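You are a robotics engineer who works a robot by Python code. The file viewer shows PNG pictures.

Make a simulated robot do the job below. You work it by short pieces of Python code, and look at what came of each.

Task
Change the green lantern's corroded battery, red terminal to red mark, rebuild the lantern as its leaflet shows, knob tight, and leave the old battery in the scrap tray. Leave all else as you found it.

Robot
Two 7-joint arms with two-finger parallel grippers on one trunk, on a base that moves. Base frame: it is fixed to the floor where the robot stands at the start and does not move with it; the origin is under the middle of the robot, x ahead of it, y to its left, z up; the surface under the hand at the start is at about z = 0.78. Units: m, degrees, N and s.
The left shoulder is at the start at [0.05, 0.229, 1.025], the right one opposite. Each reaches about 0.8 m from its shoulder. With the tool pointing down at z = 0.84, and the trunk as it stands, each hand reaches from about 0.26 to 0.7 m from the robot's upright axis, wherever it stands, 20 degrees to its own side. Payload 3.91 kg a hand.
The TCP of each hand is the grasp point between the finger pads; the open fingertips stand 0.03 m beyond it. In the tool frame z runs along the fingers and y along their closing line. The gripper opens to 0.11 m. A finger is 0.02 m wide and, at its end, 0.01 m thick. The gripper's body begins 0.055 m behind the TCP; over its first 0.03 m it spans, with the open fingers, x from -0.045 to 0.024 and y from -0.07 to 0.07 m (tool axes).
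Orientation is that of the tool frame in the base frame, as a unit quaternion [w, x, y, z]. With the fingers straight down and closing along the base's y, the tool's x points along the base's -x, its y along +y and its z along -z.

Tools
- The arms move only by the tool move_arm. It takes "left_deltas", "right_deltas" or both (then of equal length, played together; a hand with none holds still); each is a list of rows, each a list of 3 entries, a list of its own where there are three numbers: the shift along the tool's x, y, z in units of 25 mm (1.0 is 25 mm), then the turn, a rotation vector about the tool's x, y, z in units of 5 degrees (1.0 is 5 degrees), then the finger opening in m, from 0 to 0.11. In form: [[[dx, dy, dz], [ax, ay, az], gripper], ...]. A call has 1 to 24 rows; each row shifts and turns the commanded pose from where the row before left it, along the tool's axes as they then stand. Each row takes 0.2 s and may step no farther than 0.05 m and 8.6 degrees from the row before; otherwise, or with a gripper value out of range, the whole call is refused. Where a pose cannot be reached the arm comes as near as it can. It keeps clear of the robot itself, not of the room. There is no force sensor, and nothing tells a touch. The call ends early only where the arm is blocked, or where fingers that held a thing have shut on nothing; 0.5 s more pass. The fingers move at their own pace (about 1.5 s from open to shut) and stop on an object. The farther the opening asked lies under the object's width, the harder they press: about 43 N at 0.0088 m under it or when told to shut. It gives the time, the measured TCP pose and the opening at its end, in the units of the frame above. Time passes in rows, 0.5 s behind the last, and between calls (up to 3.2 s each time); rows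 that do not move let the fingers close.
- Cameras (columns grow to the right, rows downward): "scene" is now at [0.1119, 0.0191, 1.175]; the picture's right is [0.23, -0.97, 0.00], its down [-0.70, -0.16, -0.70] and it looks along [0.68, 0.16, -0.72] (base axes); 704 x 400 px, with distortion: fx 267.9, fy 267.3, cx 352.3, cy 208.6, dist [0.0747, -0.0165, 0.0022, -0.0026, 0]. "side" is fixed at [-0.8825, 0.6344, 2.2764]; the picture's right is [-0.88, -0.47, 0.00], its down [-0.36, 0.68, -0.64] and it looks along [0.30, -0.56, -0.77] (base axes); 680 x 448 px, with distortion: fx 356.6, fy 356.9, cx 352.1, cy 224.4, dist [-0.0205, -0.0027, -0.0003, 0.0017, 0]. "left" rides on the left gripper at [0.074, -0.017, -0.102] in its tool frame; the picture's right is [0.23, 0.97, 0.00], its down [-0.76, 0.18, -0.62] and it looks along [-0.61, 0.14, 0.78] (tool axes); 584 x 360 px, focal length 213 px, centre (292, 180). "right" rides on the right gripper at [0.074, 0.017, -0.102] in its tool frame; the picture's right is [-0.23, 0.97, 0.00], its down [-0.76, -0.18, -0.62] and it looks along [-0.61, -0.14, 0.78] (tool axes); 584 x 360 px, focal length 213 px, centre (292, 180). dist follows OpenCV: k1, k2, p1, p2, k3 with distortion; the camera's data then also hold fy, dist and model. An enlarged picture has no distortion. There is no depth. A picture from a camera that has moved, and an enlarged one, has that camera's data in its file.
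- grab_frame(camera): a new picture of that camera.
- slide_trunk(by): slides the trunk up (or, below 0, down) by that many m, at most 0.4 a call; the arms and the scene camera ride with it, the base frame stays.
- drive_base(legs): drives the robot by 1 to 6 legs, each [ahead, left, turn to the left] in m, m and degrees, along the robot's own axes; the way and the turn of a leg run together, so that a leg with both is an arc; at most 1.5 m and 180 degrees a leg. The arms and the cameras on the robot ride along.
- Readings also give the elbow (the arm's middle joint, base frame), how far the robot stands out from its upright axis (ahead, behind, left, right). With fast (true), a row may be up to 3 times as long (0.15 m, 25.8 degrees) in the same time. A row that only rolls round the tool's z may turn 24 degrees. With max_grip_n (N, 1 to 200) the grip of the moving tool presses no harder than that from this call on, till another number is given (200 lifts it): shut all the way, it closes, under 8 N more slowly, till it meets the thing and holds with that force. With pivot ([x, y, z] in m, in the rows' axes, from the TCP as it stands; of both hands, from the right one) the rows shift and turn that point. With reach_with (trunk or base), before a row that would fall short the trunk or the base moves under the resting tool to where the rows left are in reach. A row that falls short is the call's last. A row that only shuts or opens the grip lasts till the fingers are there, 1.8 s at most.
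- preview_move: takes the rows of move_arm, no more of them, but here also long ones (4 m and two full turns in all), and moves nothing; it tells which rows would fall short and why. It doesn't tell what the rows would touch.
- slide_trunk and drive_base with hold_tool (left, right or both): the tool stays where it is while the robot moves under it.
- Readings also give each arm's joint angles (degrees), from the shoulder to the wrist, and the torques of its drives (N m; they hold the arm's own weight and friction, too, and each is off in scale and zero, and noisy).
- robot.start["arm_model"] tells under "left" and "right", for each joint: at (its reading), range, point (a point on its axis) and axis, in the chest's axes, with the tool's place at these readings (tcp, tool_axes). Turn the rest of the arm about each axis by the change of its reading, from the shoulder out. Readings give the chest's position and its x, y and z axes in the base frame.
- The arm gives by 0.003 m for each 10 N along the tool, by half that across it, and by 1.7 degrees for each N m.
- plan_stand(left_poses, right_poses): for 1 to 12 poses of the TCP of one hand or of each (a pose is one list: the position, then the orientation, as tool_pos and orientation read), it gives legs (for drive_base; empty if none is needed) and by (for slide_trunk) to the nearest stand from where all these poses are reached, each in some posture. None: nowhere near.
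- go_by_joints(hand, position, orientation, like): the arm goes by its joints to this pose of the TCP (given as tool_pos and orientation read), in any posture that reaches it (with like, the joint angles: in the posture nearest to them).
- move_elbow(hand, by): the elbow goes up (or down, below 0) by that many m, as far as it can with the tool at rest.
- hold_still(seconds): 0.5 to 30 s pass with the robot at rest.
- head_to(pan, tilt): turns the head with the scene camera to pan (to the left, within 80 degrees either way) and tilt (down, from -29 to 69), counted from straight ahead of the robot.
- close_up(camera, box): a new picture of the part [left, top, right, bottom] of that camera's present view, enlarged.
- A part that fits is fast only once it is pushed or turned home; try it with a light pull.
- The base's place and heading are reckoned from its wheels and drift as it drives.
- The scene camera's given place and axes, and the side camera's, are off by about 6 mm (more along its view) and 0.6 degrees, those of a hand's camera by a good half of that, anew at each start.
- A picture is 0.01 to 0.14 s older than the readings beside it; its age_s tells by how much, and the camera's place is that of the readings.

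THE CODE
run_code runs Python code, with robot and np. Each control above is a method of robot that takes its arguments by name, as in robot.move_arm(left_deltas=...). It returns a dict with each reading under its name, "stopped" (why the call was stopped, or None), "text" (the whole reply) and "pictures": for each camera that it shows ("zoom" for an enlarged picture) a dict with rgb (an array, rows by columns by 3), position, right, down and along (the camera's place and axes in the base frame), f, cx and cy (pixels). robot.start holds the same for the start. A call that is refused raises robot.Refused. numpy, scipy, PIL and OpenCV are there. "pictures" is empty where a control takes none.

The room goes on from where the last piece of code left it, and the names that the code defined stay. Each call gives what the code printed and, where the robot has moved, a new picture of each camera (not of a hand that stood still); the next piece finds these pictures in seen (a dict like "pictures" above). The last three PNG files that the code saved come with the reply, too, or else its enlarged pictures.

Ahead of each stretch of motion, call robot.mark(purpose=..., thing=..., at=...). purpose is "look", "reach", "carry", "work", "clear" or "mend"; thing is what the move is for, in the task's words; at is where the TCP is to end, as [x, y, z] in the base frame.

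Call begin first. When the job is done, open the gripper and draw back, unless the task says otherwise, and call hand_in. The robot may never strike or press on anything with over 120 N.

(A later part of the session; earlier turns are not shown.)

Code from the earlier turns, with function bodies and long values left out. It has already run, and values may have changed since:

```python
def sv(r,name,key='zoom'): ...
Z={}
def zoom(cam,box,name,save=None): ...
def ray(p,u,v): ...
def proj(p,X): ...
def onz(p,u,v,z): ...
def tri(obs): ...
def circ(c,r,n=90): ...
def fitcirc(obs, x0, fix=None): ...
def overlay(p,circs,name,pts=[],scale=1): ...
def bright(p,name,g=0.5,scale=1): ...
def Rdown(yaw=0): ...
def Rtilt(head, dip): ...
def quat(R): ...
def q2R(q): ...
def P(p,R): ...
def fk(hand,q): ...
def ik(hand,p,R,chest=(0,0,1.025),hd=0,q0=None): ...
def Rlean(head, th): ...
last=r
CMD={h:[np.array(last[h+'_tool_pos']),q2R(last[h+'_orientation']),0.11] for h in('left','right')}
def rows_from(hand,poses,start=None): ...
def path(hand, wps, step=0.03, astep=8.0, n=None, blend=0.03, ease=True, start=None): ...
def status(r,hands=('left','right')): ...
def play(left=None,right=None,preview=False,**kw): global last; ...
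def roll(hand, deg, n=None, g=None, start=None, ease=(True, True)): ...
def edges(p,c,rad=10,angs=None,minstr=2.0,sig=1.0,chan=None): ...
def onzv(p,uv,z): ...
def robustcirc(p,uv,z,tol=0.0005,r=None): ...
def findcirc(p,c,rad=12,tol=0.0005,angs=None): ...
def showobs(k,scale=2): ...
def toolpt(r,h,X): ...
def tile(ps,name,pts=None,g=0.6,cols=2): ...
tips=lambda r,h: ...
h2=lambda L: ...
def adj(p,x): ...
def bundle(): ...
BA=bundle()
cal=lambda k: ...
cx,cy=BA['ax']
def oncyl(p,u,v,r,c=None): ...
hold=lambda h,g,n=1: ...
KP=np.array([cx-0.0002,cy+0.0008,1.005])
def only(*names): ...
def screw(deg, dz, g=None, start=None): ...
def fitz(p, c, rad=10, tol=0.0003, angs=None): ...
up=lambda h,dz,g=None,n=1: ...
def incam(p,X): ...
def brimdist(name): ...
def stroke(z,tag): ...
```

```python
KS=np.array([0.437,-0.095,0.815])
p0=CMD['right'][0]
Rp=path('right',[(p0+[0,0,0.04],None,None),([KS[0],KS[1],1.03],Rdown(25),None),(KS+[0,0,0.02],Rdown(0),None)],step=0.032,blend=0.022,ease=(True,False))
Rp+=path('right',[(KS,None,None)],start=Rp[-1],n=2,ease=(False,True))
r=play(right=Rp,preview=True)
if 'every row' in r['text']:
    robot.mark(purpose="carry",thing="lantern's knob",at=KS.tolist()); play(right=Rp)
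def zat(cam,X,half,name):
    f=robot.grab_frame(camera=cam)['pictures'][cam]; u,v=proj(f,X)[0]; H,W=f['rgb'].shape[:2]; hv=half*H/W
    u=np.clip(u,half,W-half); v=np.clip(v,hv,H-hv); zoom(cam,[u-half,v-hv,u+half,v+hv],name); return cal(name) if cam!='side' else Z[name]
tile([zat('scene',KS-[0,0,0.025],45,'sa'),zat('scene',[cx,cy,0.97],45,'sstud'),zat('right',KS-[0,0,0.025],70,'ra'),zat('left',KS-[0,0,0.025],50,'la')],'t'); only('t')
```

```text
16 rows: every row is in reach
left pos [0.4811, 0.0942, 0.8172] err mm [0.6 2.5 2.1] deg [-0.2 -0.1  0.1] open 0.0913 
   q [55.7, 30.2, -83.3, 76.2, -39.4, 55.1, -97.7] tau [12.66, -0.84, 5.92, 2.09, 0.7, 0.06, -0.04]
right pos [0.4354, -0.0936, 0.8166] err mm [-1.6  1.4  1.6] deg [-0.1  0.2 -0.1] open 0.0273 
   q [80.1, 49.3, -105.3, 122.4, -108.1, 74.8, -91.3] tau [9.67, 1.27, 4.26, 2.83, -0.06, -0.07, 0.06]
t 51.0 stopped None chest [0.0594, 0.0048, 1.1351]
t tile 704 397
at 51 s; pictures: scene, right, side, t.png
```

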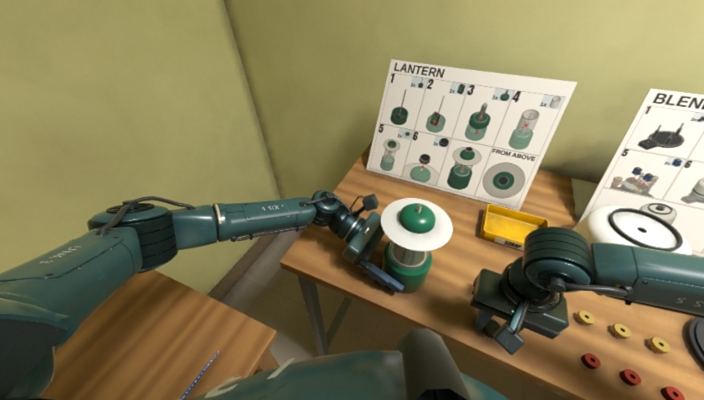

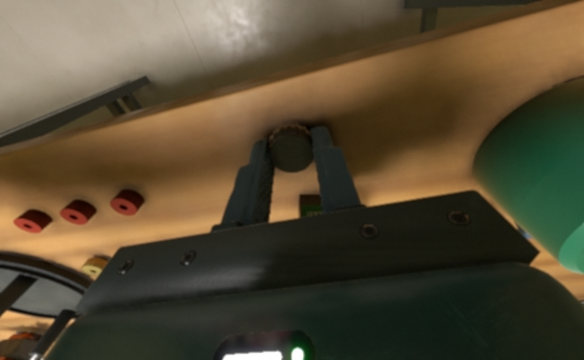

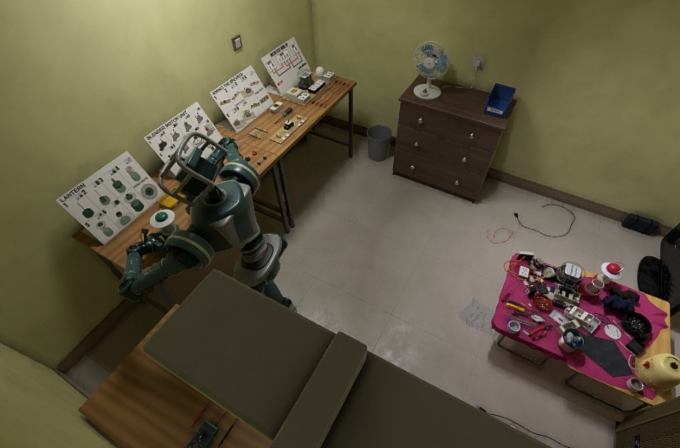

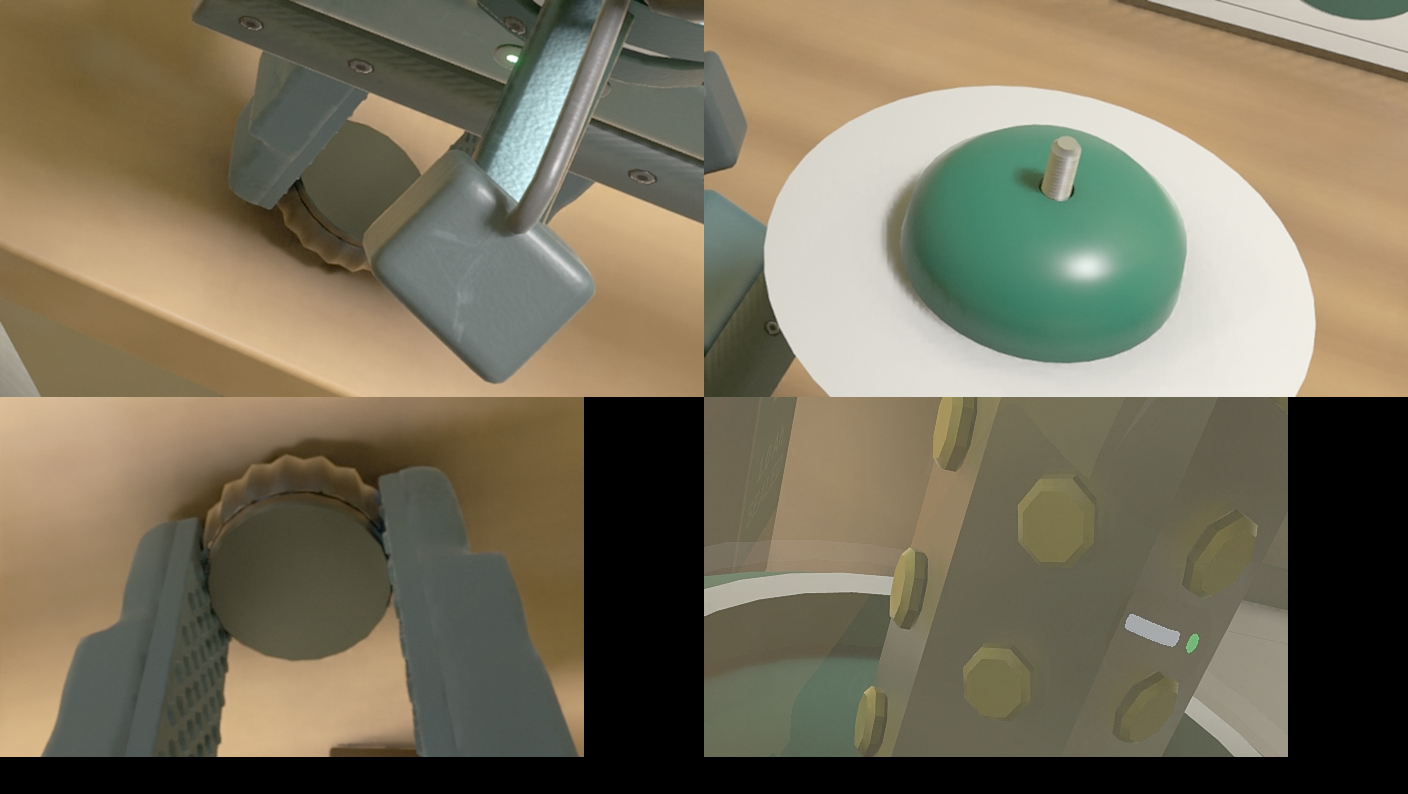

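```python
def onaxis(p,u,v,c=None):
    o,d=ray(p,u,v); c=np.array([cx,cy] if c is None else c); t=(c-o[:2])@d[:2]/(d[:2]@d[:2]); return o+t*d
ps=cal('sstud'); cs=findcirc(ps,[cx,cy,0.9453,0.0589],10,0.0003)[0]; print(cs)
print('hole',onaxis(ps,354,189,cs),'stud top',onaxis(ps,363,143,cs),'dome base',oncyl(ps,360,362,0.029,cs))
zk=onaxis(ps,354,189,cs)[2]; print('knob bottom under TCP',1.0055-zk)
play(right=up('right',-0.0035))
tile([cal('sa'),zat('scene',KS-[0,0,0.025],45,'sa2'),cal('ra'),zat('right',KS-[0,0,0.0285],70,'ra2')],'t'); only('t')
```

```text
[0.4804 0.0785]
hole [0.4804 0.0782 0.9713] stud top [0.4804 0.0787 0.9847] dome base [0.4543 0.0659 0.9499]
knob bottom under TCP 0.03419824866938015
left pos [0.4811, 0.0942, 0.8172] err mm [0.6 2.5 2.1] deg [-0.2 -0.1  0.1] open 0.0913 
   q [55.7, 30.2, -83.3, 76.2, -39.4, 55.1, -97.8] tau [12.8, -1.11, 6.19, 2.71, 0.82, 0.2, -0.04]
right pos [0.4369, -0.0959, 0.8142] err mm [-0.1 -0.9  2.7] deg [-0.1  0.2 -0.1] open 0.0273 
   q [79.9, 49.4, -105.5, 122.2, -108.4, 74.5, -91.5] tau [9.04, 0.49, 3.66, 1.93, -0.13, -0.09, 0.02]
t 51.6 stopped None chest [0.0593, 0.0048, 1.1352]
t tile 704 397
at 52 s; pictures: scene, side, t.png
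```

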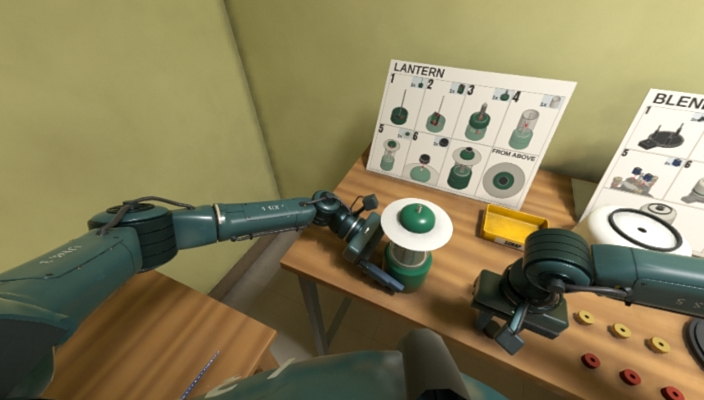

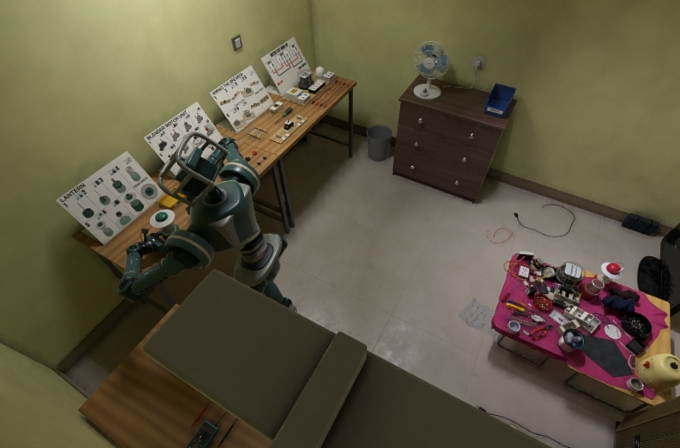

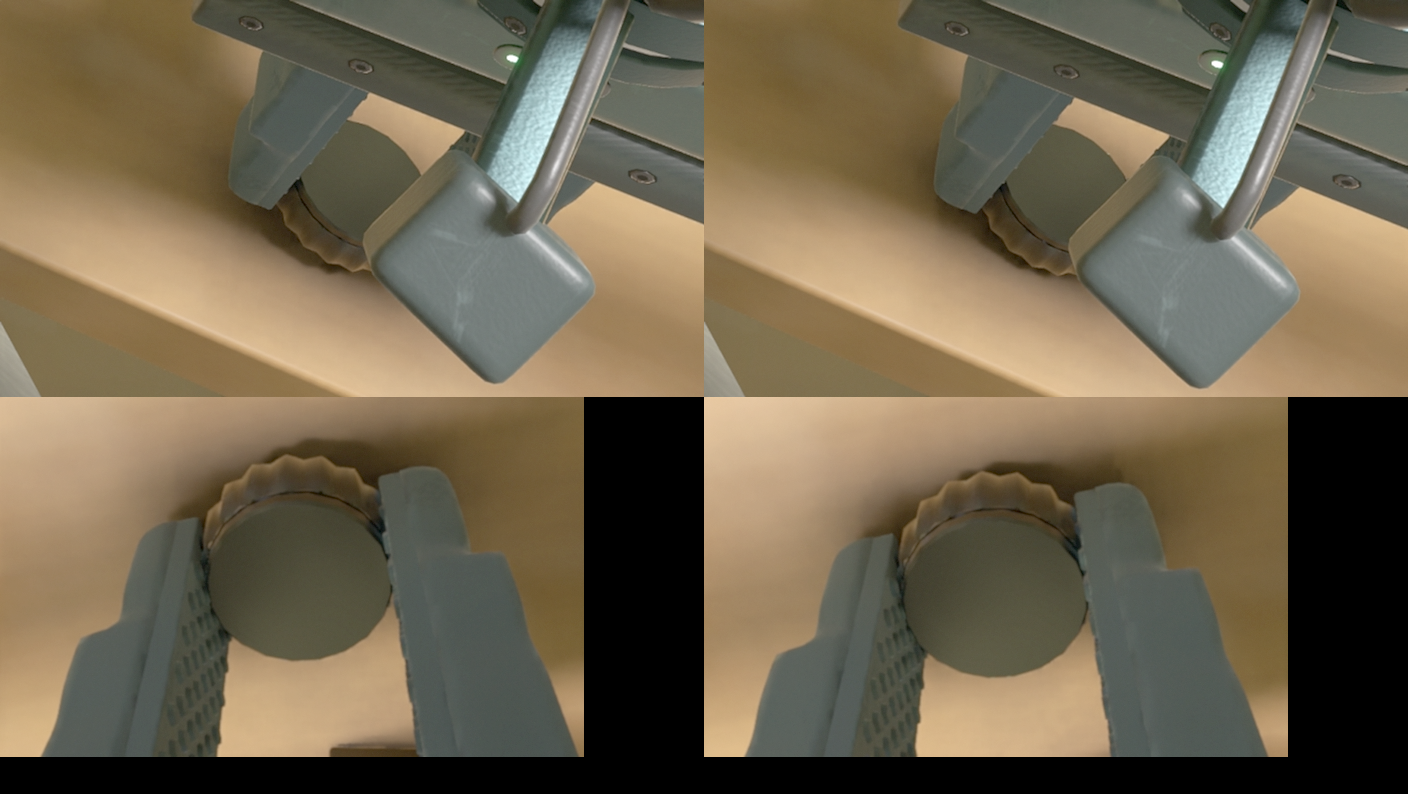

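```python
SET={'knob':[np.array(x) for x in CMD['right'][:2]]}
zoom('right',[230,100,350,200],'kn_held')
robot.mark(purpose="clear",thing="lantern's knob",at=CMD['right'][0].tolist())
play(right=hold('right',0.045)); zoom('right',[230,100,350,200],'kn_rel')
AX=np.array([KP[0],KP[1]])
HP=np.array([*AX,0.9808]); p0=CMD['right'][0]
Rp=path('right',[([p0[0],p0[1],1.045],None,0.076),([*AX,1.045],None,None),(HP+[0,0,0.015],None,None)],step=0.035,blend=0.05,ease=(True,False))
Rp[0]=(Rp[0][0],Rp[0][1],0.045)
Rp+=path('right',[(HP,None,None)],start=Rp[-1],n=2,ease=(False,True))
print(np.array([x[0] for x in Rp]))
robot.mark(purpose="reach",thing="lantern's hood",at=HP.tolist()); play(right=Rp)
zoom('right',[190,35,390,225],'rh0')
print(fitz(cal('rh0'),[cx,cy,0.9453,0.0593]))
tile([cal('kn_held'),cal('kn_rel'),zat('scene',[cx,cy,0.96],50,'sa'),cal('rh0')],'t'); only('t')
```

```text
left pos [0.4811, 0.0942, 0.8172] err mm [0.6 2.5 2.1] deg [-0.2 -0.1  0.1] open 0.0913 
   q [55.7, 30.2, -83.3, 76.2, -39.4, 55.1, -97.7] tau [12.86, -0.53, 6.1, 2.52, 0.73, 0.03, 0.01]
right pos [0.437, -0.0943, 0.8126] err mm [0.  0.7 1.1] deg [-0.1  0.2 -0.2] open 0.0449 
   q [79.7, 49.4, -105.5, 122.1, -108.5, 74.4, -91.5] tau [9.98, 0.29, 4.62, 2.17, -0.01, 0.09, 0.04]
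t 52.4 stopped None chest [0.0594, 0.0048, 1.1351]
[[ 0.437  -0.095   0.8286]
 [ 0.437  -0.095   0.8627]
 [ 0.437  -0.095   0.8969]
 [ 0.437  -0.095   0.9311]
 [ 0.437  -0.095   0.9652]
 [ 0.437  -0.0949  0.9993]
 [ 0.4388 -0.0878  1.0261]
 [ 0.4432 -0.0693  1.0413]
 [ 0.4504 -0.0397  1.045 ]
 [ 0.4585 -0.0065  1.045 ]
 [ 0.4665  0.0267  1.045 ]
 [ 0.475   0.0618  1.0408]
 [ 0.4789  0.0776  1.0263]
 [ 0.4791  0.0784  0.9958]
 [ 0.4791  0.0784  0.9858]
 [ 0.4791  0.0784  0.9808]]
left pos [0.4812, 0.0941, 0.8172] err mm [0.7 2.4 2.1] deg [-0.1 -0.2  0.1] open 0.0913 
   q [55.5, 30.2, -83.1, 76.2, -39.6, 55.2, -97.6] tau [12.81, -0.3, 5.69, 2.57, 0.68, 0.08, -0.06]
right pos [0.4783, 0.0773, 0.981] err mm [-0.8 -1.1  0.2] deg [-0.1  0.1 -0.2] open 0.0755 
   q [98.3, 18.3, -93.2, 97.4, -82.2, 88.5, -88.9] tau [13.08, 0.48, 5.46, 0.28, -0.04, -0.05, 0.06]
t 56.0 stopped None chest [0.0594, 0.0048, 1.1353]
(array([0.4808, 0.0799, 0.9447]), 49)
Traceback (most recent call last):
  File "code30", line 15, in <module>
    tile([cal('kn_held'),cal('kn_rel'),zat('scene',[cx,cy,0.96],50,'sa'),cal('rh0')],'t'); only('t')
          ~~~^^^^^^^^^^^
  File "code17", line 56, in <lambda>
    cal=lambda k:adj(Z[k],BA['cam'+k[0]])
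                          ~~^^^^^^^^^^^^
KeyError: 'camk'
at 56 s; pictures: scene, right, side, kn_held.png, kn_rel.png, rh0.png
```

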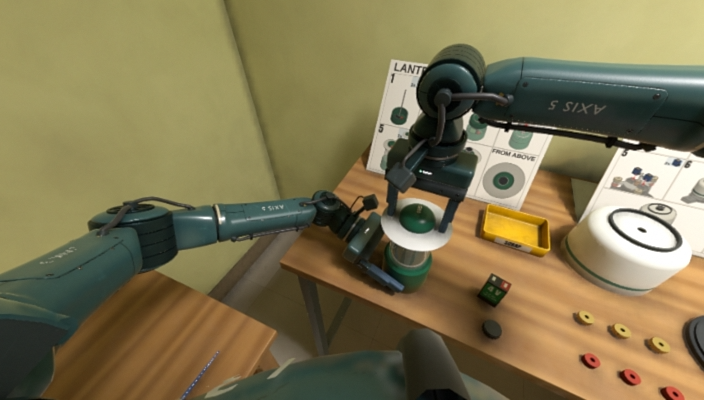

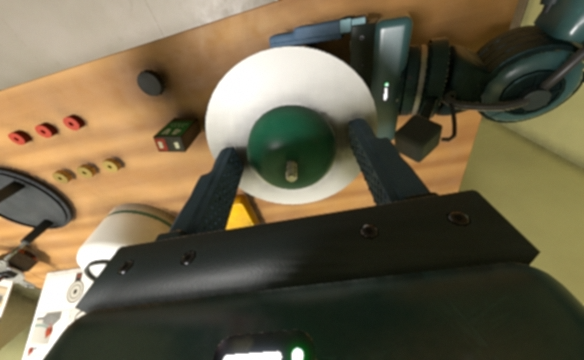

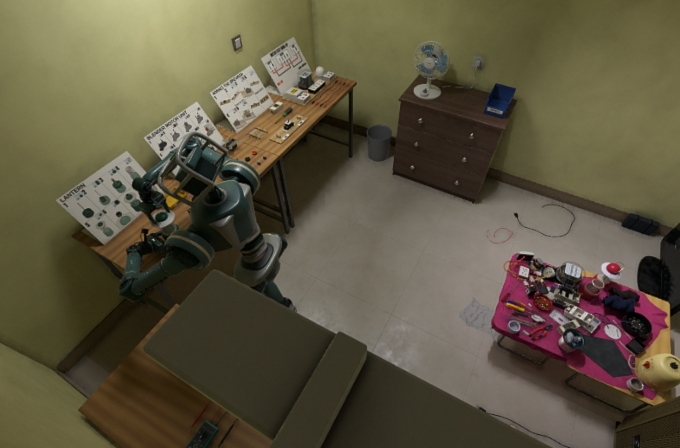

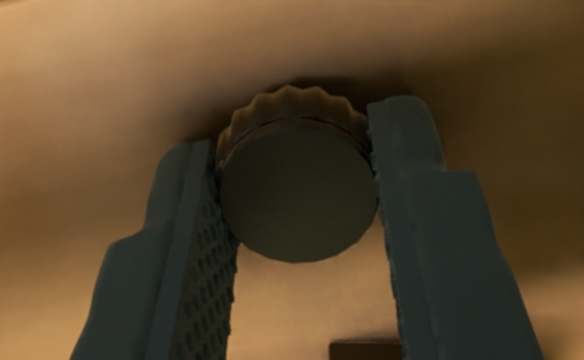

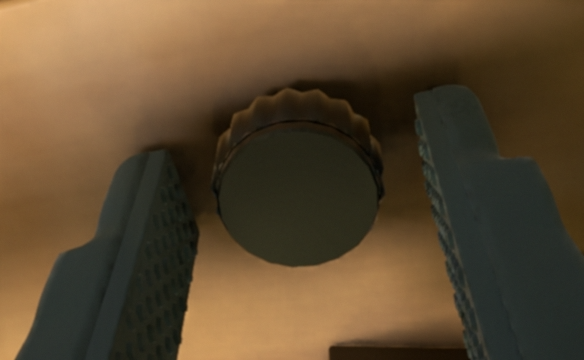

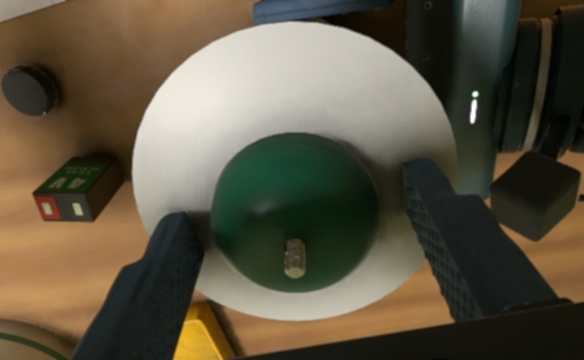

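```python
def mount(h):
    p=robot.start['pictures'][h]; s=1 if h=='right' else -1
    al=np.array([-0.6073,-0.1413*s,0.7818]); ri=np.array([-0.2267*s,0.974,0]); al/=np.linalg.norm(al); ri-=al*(ri@al); ri/=np.linalg.norm(ri)
    return dict(position=np.array([0.074,0.0172*s,-0.102]),right=ri,down=np.cross(al,ri),along=al)
def tcal(k,h='right'):
    # picture with its camera in an upright frame that rides with the tool: X=-x_tool, Y=y_tool, Z=-z_tool, origin TCP
    q=dict(Z[k]); F=np.diag([-1.,1,-1]); q.update({a:F@b for a,b in mount(h).items()}); return adj(q,BA['cam'+h[0]])
for k,z in(('r5',-0.060),('r7',-0.061),('r9',-0.061),('rbk4',-0.064),('rak5',-0.064),('rbk5',-0.068),('rh0',-0.036)): print(k,fitz(tcal(k),[0,0,z,0.0593],rad=14,angs=np.arange(0,360,3)))
for k in('kn_held','kn_rel'): print(k,findcirc(tcal(k),[0,0,-0.0162,0.0137],10,0.0002)[:2])
print('stud',onz(tcal('rh0'),295,271,0.0037))
tile([zat('scene',[cx,cy,0.96],50,'sa'),zat('right',[cx,cy,0.975],50,'ra')],'t'); only('t')
```

```text
r5 (array([-0.001 , -0.0001, -0.0619]), 96)
r7 (array([-0.0008, -0.0001, -0.0629]), 101)
r9 (array([-0.0009, -0.    , -0.0629]), 98)
rbk4 (array([-0.0011,  0.    , -0.0657]), 99)
rak5 (array([-0.0013,  0.0001, -0.0659]), 98)
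rbk5 (array([-0.001 , -0.0009, -0.0699]), 101)
rh0 (array([ 0.0014, -0.0007, -0.0376]), 99)
kn_held (array([-0.0025,  0.0005]), np.float64(0.013476991011485836))
kn_rel (array([-0.0018,  0.0002]), np.float64(0.013614578454607777))
stud [-0.0003 -0.0002  0.0037]
t tile 704 397
at 56 s; pictures: t.png
```

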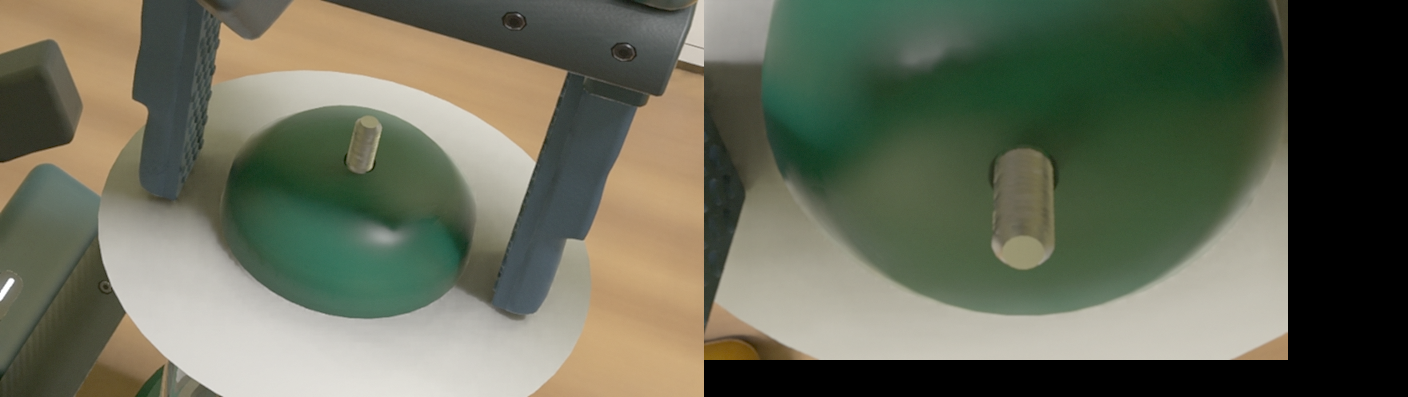

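```python
HP=HP+[0.0013,-0.0006,-0.0003]
play(right=[(HP,CMD['right'][1],0.068),(HP,CMD['right'][1],0.0)],max_grip_n=22)
zoom('right',[190,35,390,225],'rh1'); zoom('right',[242,125,342,200],'rh1s'); print(fitz(tcal('rh1'),[0,0,-0.037,0.0593],rad=14,angs=np.arange(0,360,3)))
HOME={'hood':[np.array(x) for x in CMD['right'][:2]]}
if 0.05<last['right_opening']<0.065:
    robot.mark(purpose="carry",thing="lantern's hood",at=[0.576,-0.015,0.82])
    play(right=up('right',0.058,n=5))
    zoom('right',[190,35,390,225],'rh2'); zoom('right',[242,125,342,200],'rh2s'); print(fitz(tcal('rh2'),[0,0,-0.037,0.0593],rad=14,angs=np.arange(0,360,3)))
    tile([zat('scene',[cx,cy,0.98],80,'sa'),zat('side',[cx,cy,0.98],57,'da'),Z['rh1s'],Z['rh2s']],'t'); only('t')
```

```text
left pos [0.4812, 0.0941, 0.8172] err mm [0.7 2.4 2.1] deg [-0.2 -0.1  0.1] open 0.0913 
   q [55.5, 30.2, -83.1, 76.2, -39.6, 55.2, -97.7] tau [12.72, -0.64, 5.96, 2.87, 0.8, 0.09, -0.12]
right pos [0.4798, 0.0775, 0.9809] err mm [-0.6 -0.3  0.4] deg [-0.1  0.1 -0.2] open 0.0566 
   q [98.3, 18.4, -93.2, 97.2, -82.3, 88.6, -89.2] tau [13.95, -0.02, 5.3, -0.29, -0.05, 0.03, 0.05]
t 57.3 stopped None chest [0.0594, 0.0048, 1.1353]
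(array([ 0.    ,  0.0001, -0.0374]), 98)
left pos [0.4812, 0.0941, 0.8172] err mm [0.7 2.4 2.1] deg [-0.2 -0.1  0.1] open 0.0913 
   q [55.5, 30.2, -83.1, 76.2, -39.6, 55.2, -97.7] tau [12.32, 0.04, 5.61, 2.59, 0.82, 0.08, 0.01]
right pos [0.4803, 0.0775, 1.038] err mm [-0.1 -0.3 -0.5] deg [-0.1  0.1 -0.2] open 0.0564 
   q [103.2, 18.1, -88.9, 94.9, -77.1, 94.2, -90.2] tau [13.26, 0.33, 5.55, -0.62, 0.02, 0.06, 0.07]
t 58.8 stopped None chest [0.0594, 0.0048, 1.1353]
(array([ 0.    ,  0.0001, -0.0373]), 92)
t tile 704 449
at 59 s; pictures: scene, right, side, t.png
```

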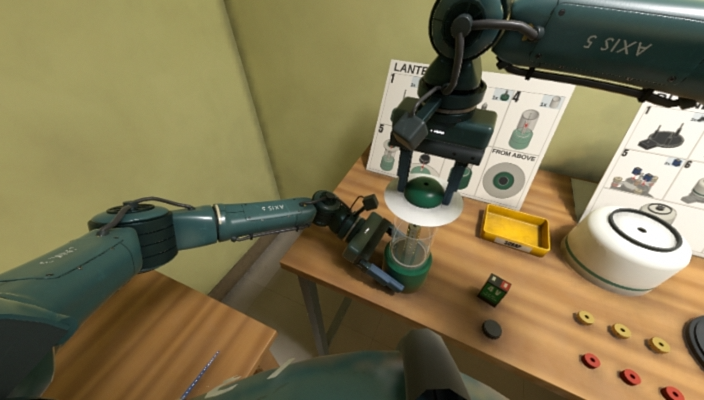

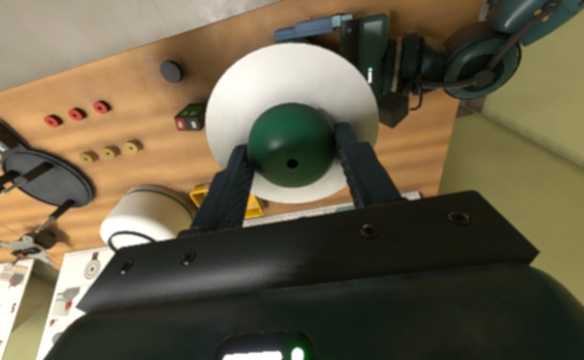

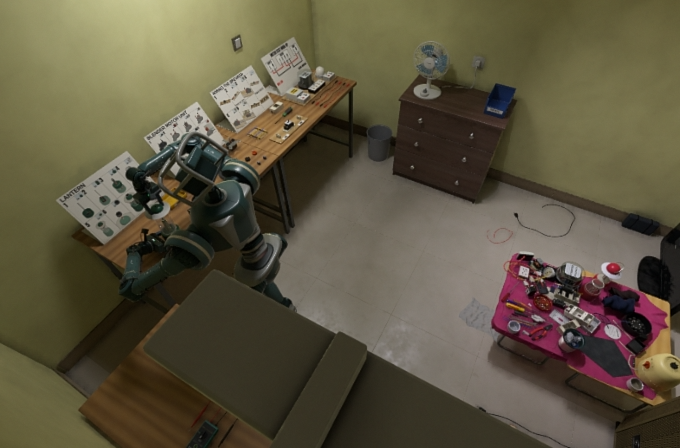

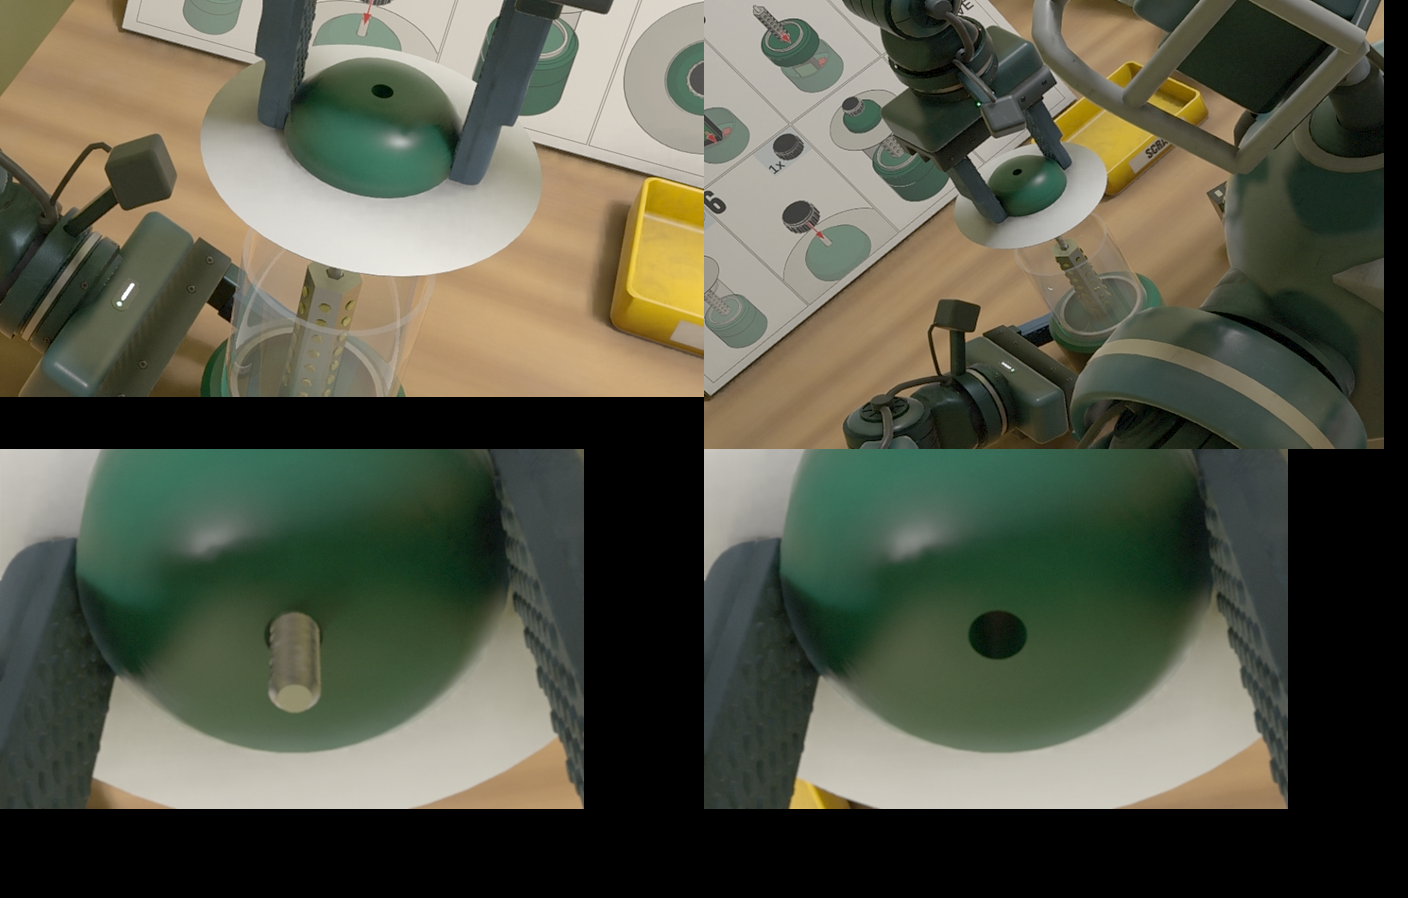

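```python
HS=np.array([0.576,-0.015,0.8205]); p0=CMD['right'][0]
def approach(wps,end,last_len=0.015,step=0.032,blend=0.03,e0=True):
    A=path('right',wps,step=step,blend=blend,ease=(e0,False)); return A+path('right',[(end,None,None)],start=A[-1],n=2,ease=(False,True))
Rp=approach([([*HS[:2],1.05],Rdown(10),None),(HS+[0,0,0.018],None,None)],HS)
print(np.array([x[0] for x in Rp])); play(right=Rp)
tile([zat('scene',HS-[0,0,0.03],70,'sa'),zat('left',HS-[0,0,0.03],110,'la')],'t'); only('t')
```

```text
[[ 0.4911  0.0674  1.0398]
 [ 0.5126  0.0466  1.0424]
 [ 0.534   0.0258  1.045 ]
 [ 0.5555  0.0049  1.0475]
 [ 0.5711 -0.0102  1.0412]
 [ 0.576  -0.015   1.0187]
 [ 0.576  -0.015   0.9886]
 [ 0.576  -0.015   0.9586]
 [ 0.576  -0.015   0.9286]
 [ 0.576  -0.015   0.8986]
 [ 0.576  -0.015   0.8685]
 [ 0.576  -0.015   0.8385]
 [ 0.576  -0.015   0.8265]
 [ 0.576  -0.015   0.8205]]
left pos [0.4812, 0.0941, 0.8172] err mm [0.7 2.4 2.1] deg [-0.1 -0.1  0.2] open 0.0913 
   q [55.5, 30.1, -83.1, 76.1, -39.6, 55.2, -97.7] tau [12.52, -0.92, 6.14, 2.49, 0.85, 0.32, -0.04]
right pos [0.5758, -0.0154, 0.8227] err mm [-0.2 -0.4  2.2] deg [-0.1  0.1 -0.6] open 0.0564 
   q [81.8, 28.8, -100.6, 84.6, -96.0, 75.2, -120.0] tau [12.52, -0.78, 4.58, 0.78, -0.08, -0.25, 0.06]
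t 61.9 stopped None chest [0.059, 0.006, 1.1345]
t tile 704 397
at 62 s; pictures: scene, right, side, t.png
```

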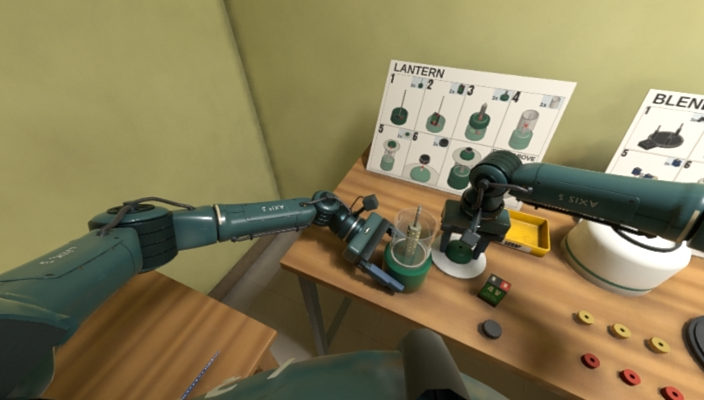

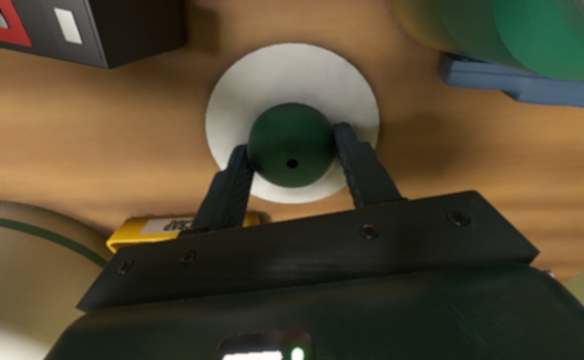

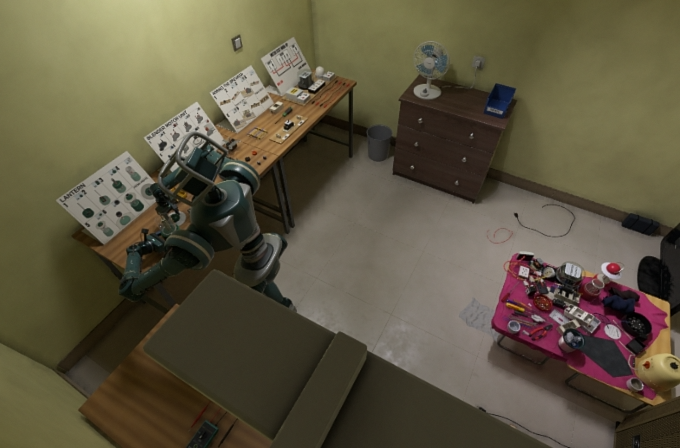

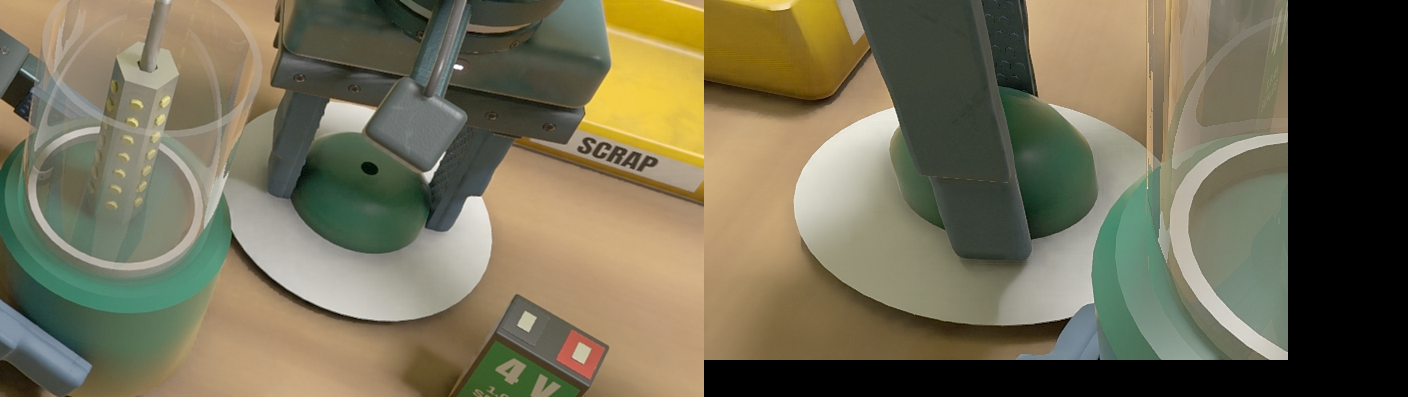

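```python
play(right=up('right',-0.0045))
zoom('right',[190,35,390,225],'rh3'); print(fitz(tcal('rh3'),[0,0,-0.037,0.0593],rad=14,angs=np.arange(0,360,3)))
a=zat('scene',[cx,cy,0.93],85,'sg'); b=zat('left',HS-[0,0,0.03],110,'la2')
for k in('la','la2'): print(fitz(cal(k),[*HS[:2],0.784,0.0593],rad=14,tol=0.0005))
bright(a,'sg',0.7,2); only('sg')
```

```text
left pos [0.4811, 0.0941, 0.8172] err mm [0.6 2.4 2.1] deg [-0.1 -0.1  0.3] open 0.0913 
   q [55.4, 30.1, -83.1, 76.0, -39.6, 55.2, -97.8] tau [12.26, -1.35, 6.04, 3.19, 0.85, 0.42, -0.08]
right pos [0.5759, -0.0152, 0.8227] err mm [-0.1 -0.2  6.7] deg [-0.1  0.1 -0.5] open 0.0564 
   q [81.8, 28.7, -100.5, 84.4, -96.0, 75.1, -120.3] tau [9.45, -0.95, 2.74, 0.39, -0.23, -0.58, 0.01]
t 62.4 stopped None chest [0.0585, 0.0059, 1.1346]
(array([ 0.0002,  0.0001, -0.0374]), 101)
(array([ 0.5757, -0.0183,  0.7839]), 37)
(array([ 0.5758, -0.0181,  0.7838]), 39)
at 62 s; pictures: scene, side, sg.png
```

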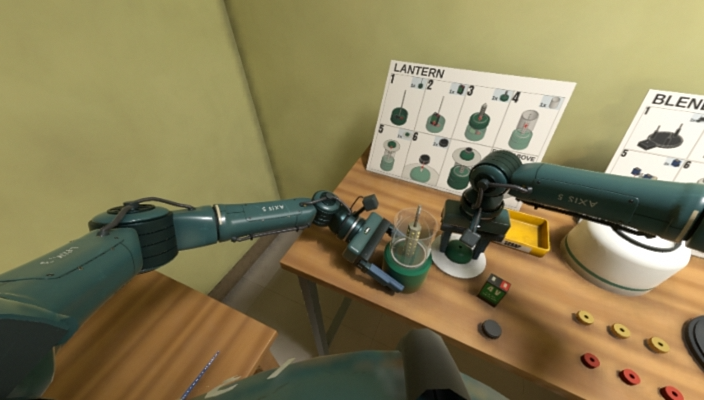

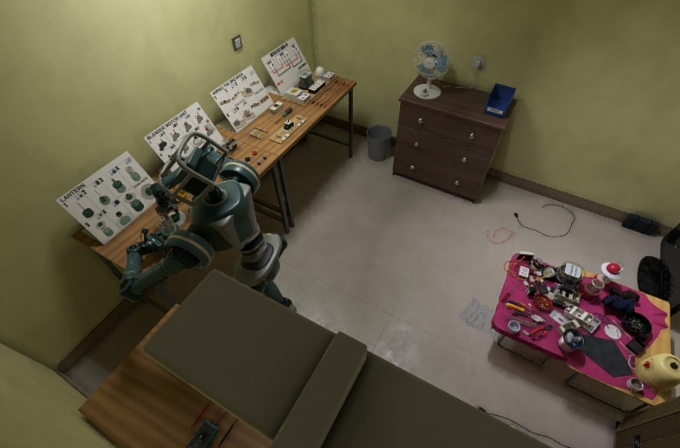

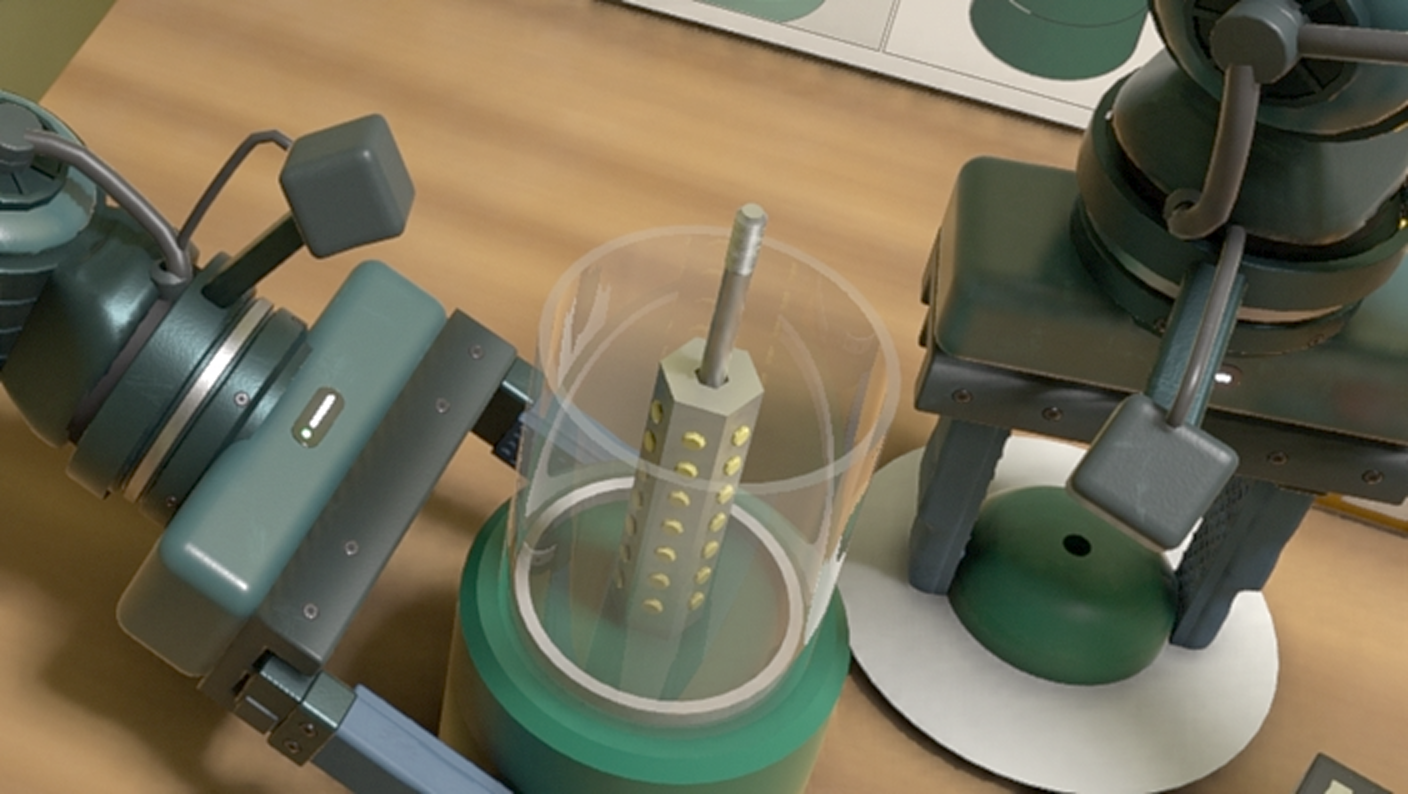

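```python
ps=cal('sg'); st=onz(ps,*h2([(751,212)])[0],0.9847); print('stud',st); cs=st[:2]
tt=onaxis(ps,*h2([(712,376)])[0],cs); print('tower top',tt)
H=onzv(ps,h2([(698,337),(748,351),(764,387),(726,415),(671,397),(660,359)]),tt[2]); c=H.mean(0); ang=np.degrees(np.arctan2(H[:,1]-c[1],H[:,0]-c[0])); print(c,np.linalg.norm(H-c,axis=1),ang,ang%60)
print(fitcirc([(ps,h2([(540,330),(680,225),(901,385),(790,492),(640,468),(830,275)]))],[*cs,0.945,0.035],fix={0:cs[0],1:cs[1]}))
robot.mark(purpose="clear",thing="lantern's hood",at=(HS+[0,0,0.001]).tolist())
A=up('right',0.0057); play(right=A+[(A[0][0],A[0][1],0.074)])
SET['hood']=[np.array(x) for x in CMD['right'][:2]]
zoom('right',[190,35,390,225],'rh4'); print(fitz(tcal('rh4'),[0,0,-0.037,0.0593],rad=14,angs=np.arange(0,360,3))); only('rh4')
```

```text
stud [0.4799 0.0789 0.9847]
tower top [0.48   0.0784 0.9364]
[0.4804 0.0787 0.9364] [0.0104 0.0109 0.011  0.0112 0.0112 0.0109] [  31.0878  -28.9977  -83.8429 -148.521   148.9656   92.5526] [31.0878 31.0023 36.1571 31.479  28.9656 32.5526]
(array([0.4799, 0.0789, 0.9436, 0.0367]), array([-1.3,  0.8,  1.8,  1. , -1.1, -1.7,  0. , -0.1]))
left pos [0.4811, 0.0941, 0.8172] err mm [0.6 2.4 2.1] deg [-0.1 -0.1  0.2] open 0.0913 
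   q [55.5, 30.2, -83.1, 76.2, -39.6, 55.1, -97.7] tau [12.92, -0.79, 5.72, 2.4, 0.7, 0.13, -0.03]
right pos [0.5755, -0.0163, 0.822] err mm [-0.5 -1.3  0.3] deg [-0.1  0.1 -0.5] open 0.0743 
   q [81.9, 29.0, -100.5, 84.9, -96.0, 75.3, -120.1] tau [14.8, 0.5, 4.86, 1.03, 0.1, 0.15, 0.04]
t 63.2 stopped None chest [0.0592, 0.0061, 1.1344]
(array([ 0.0008,  0.001 , -0.0382]), 102)
at 63 s; pictures: scene, right, side, rh4.png
```

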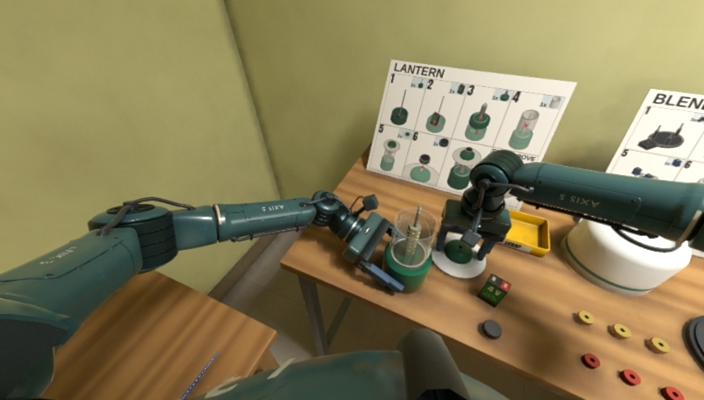

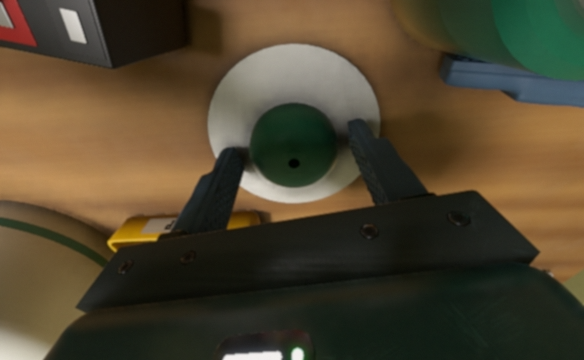

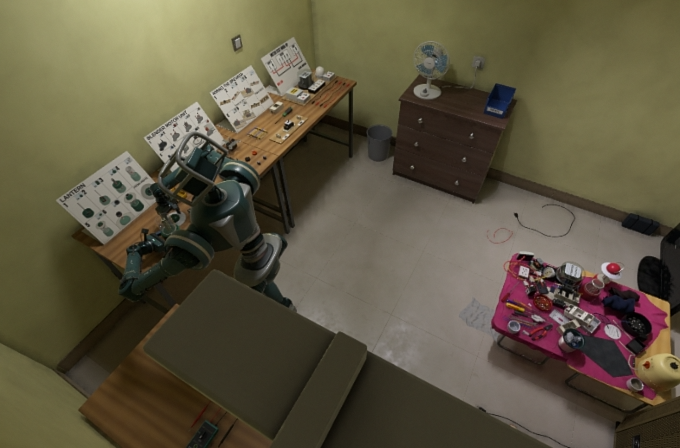

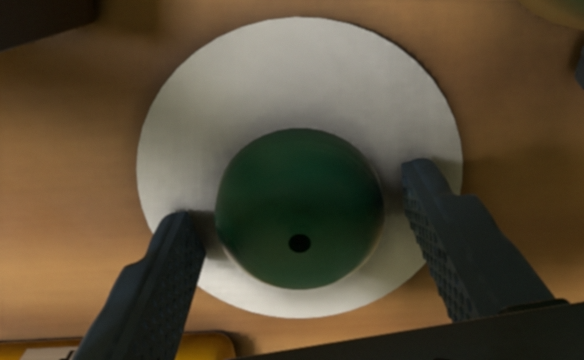

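```python
AX=np.array([0.4802,0.0780]); GP=np.array([*AX,0.945]); p0=CMD['right'][0]
Rp=approach([([p0[0],p0[1],1.04],None,0.092),([*AX,1.04],Rdown(32),None),(GP+[0,0,0.018],None,None)],GP,step=0.035,blend=0.045)
Rp[0]=(Rp[0][0],Rp[0][1],0.074)
print(np.array([x[0] for x in Rp]))
robot.mark(purpose="reach",thing="lantern's globe",at=GP.tolist()); play(right=Rp)
zoom('right',[180,60,410,240],'rg0'); q=tcal('rg0'); q['rgb']=(255*(q['rgb']/255.)**0.6).astype(np.uint8)
overlay(q,[(0,0,-0.003,0.0367)],'t1',pts=[[0,0,0.038],[0,0,-0.010]],scale=2)
tile([zat('scene',[cx,cy,0.93],85,'sa')],'t',cols=1); only('t','t1')
```

```text
[[ 0.576  -0.015   0.8389]
 [ 0.576  -0.015   0.8732]
 [ 0.576  -0.015   0.9075]
 [ 0.576  -0.015   0.9418]
 [ 0.576  -0.015   0.9761]
 [ 0.5751 -0.0141  1.0091]
 [ 0.5662 -0.0054  1.031 ]
 [ 0.5479  0.0123  1.0398]
 [ 0.5234  0.0361  1.04  ]
 [ 0.4994  0.0593  1.038 ]
 [ 0.4844  0.0739  1.0243]
 [ 0.4802  0.078   0.9973]
 [ 0.4802  0.078   0.963 ]
 [ 0.4802  0.078   0.951 ]
 [ 0.4802  0.078   0.945 ]]
left pos [0.4812, 0.0941, 0.8172] err mm [0.7 2.4 2.1] deg [-0.1 -0.1  0.2] open 0.0913 
   q [55.5, 30.1, -83.1, 76.1, -39.6, 55.2, -97.7] tau [12.75, 0.06, 5.74, 3.13, 0.67, 0.06, 0.0]
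right pos [0.4806, 0.0783, 0.9472] err mm [0.4 0.3 2.2] deg [-0.1  0.2 -0.3] open 0.0924 
   q [93.9, 18.5, -94.1, 97.4, -86.6, 86.8, -120.9] tau [13.01, -0.48, 5.34, 0.1, -0.08, -0.02, 0.03]
t 66.5 stopped None chest [0.0592, 0.0061, 1.1346]
t tile 704 397
at 67 s; pictures: scene, right, side, t1.png, t.png
```

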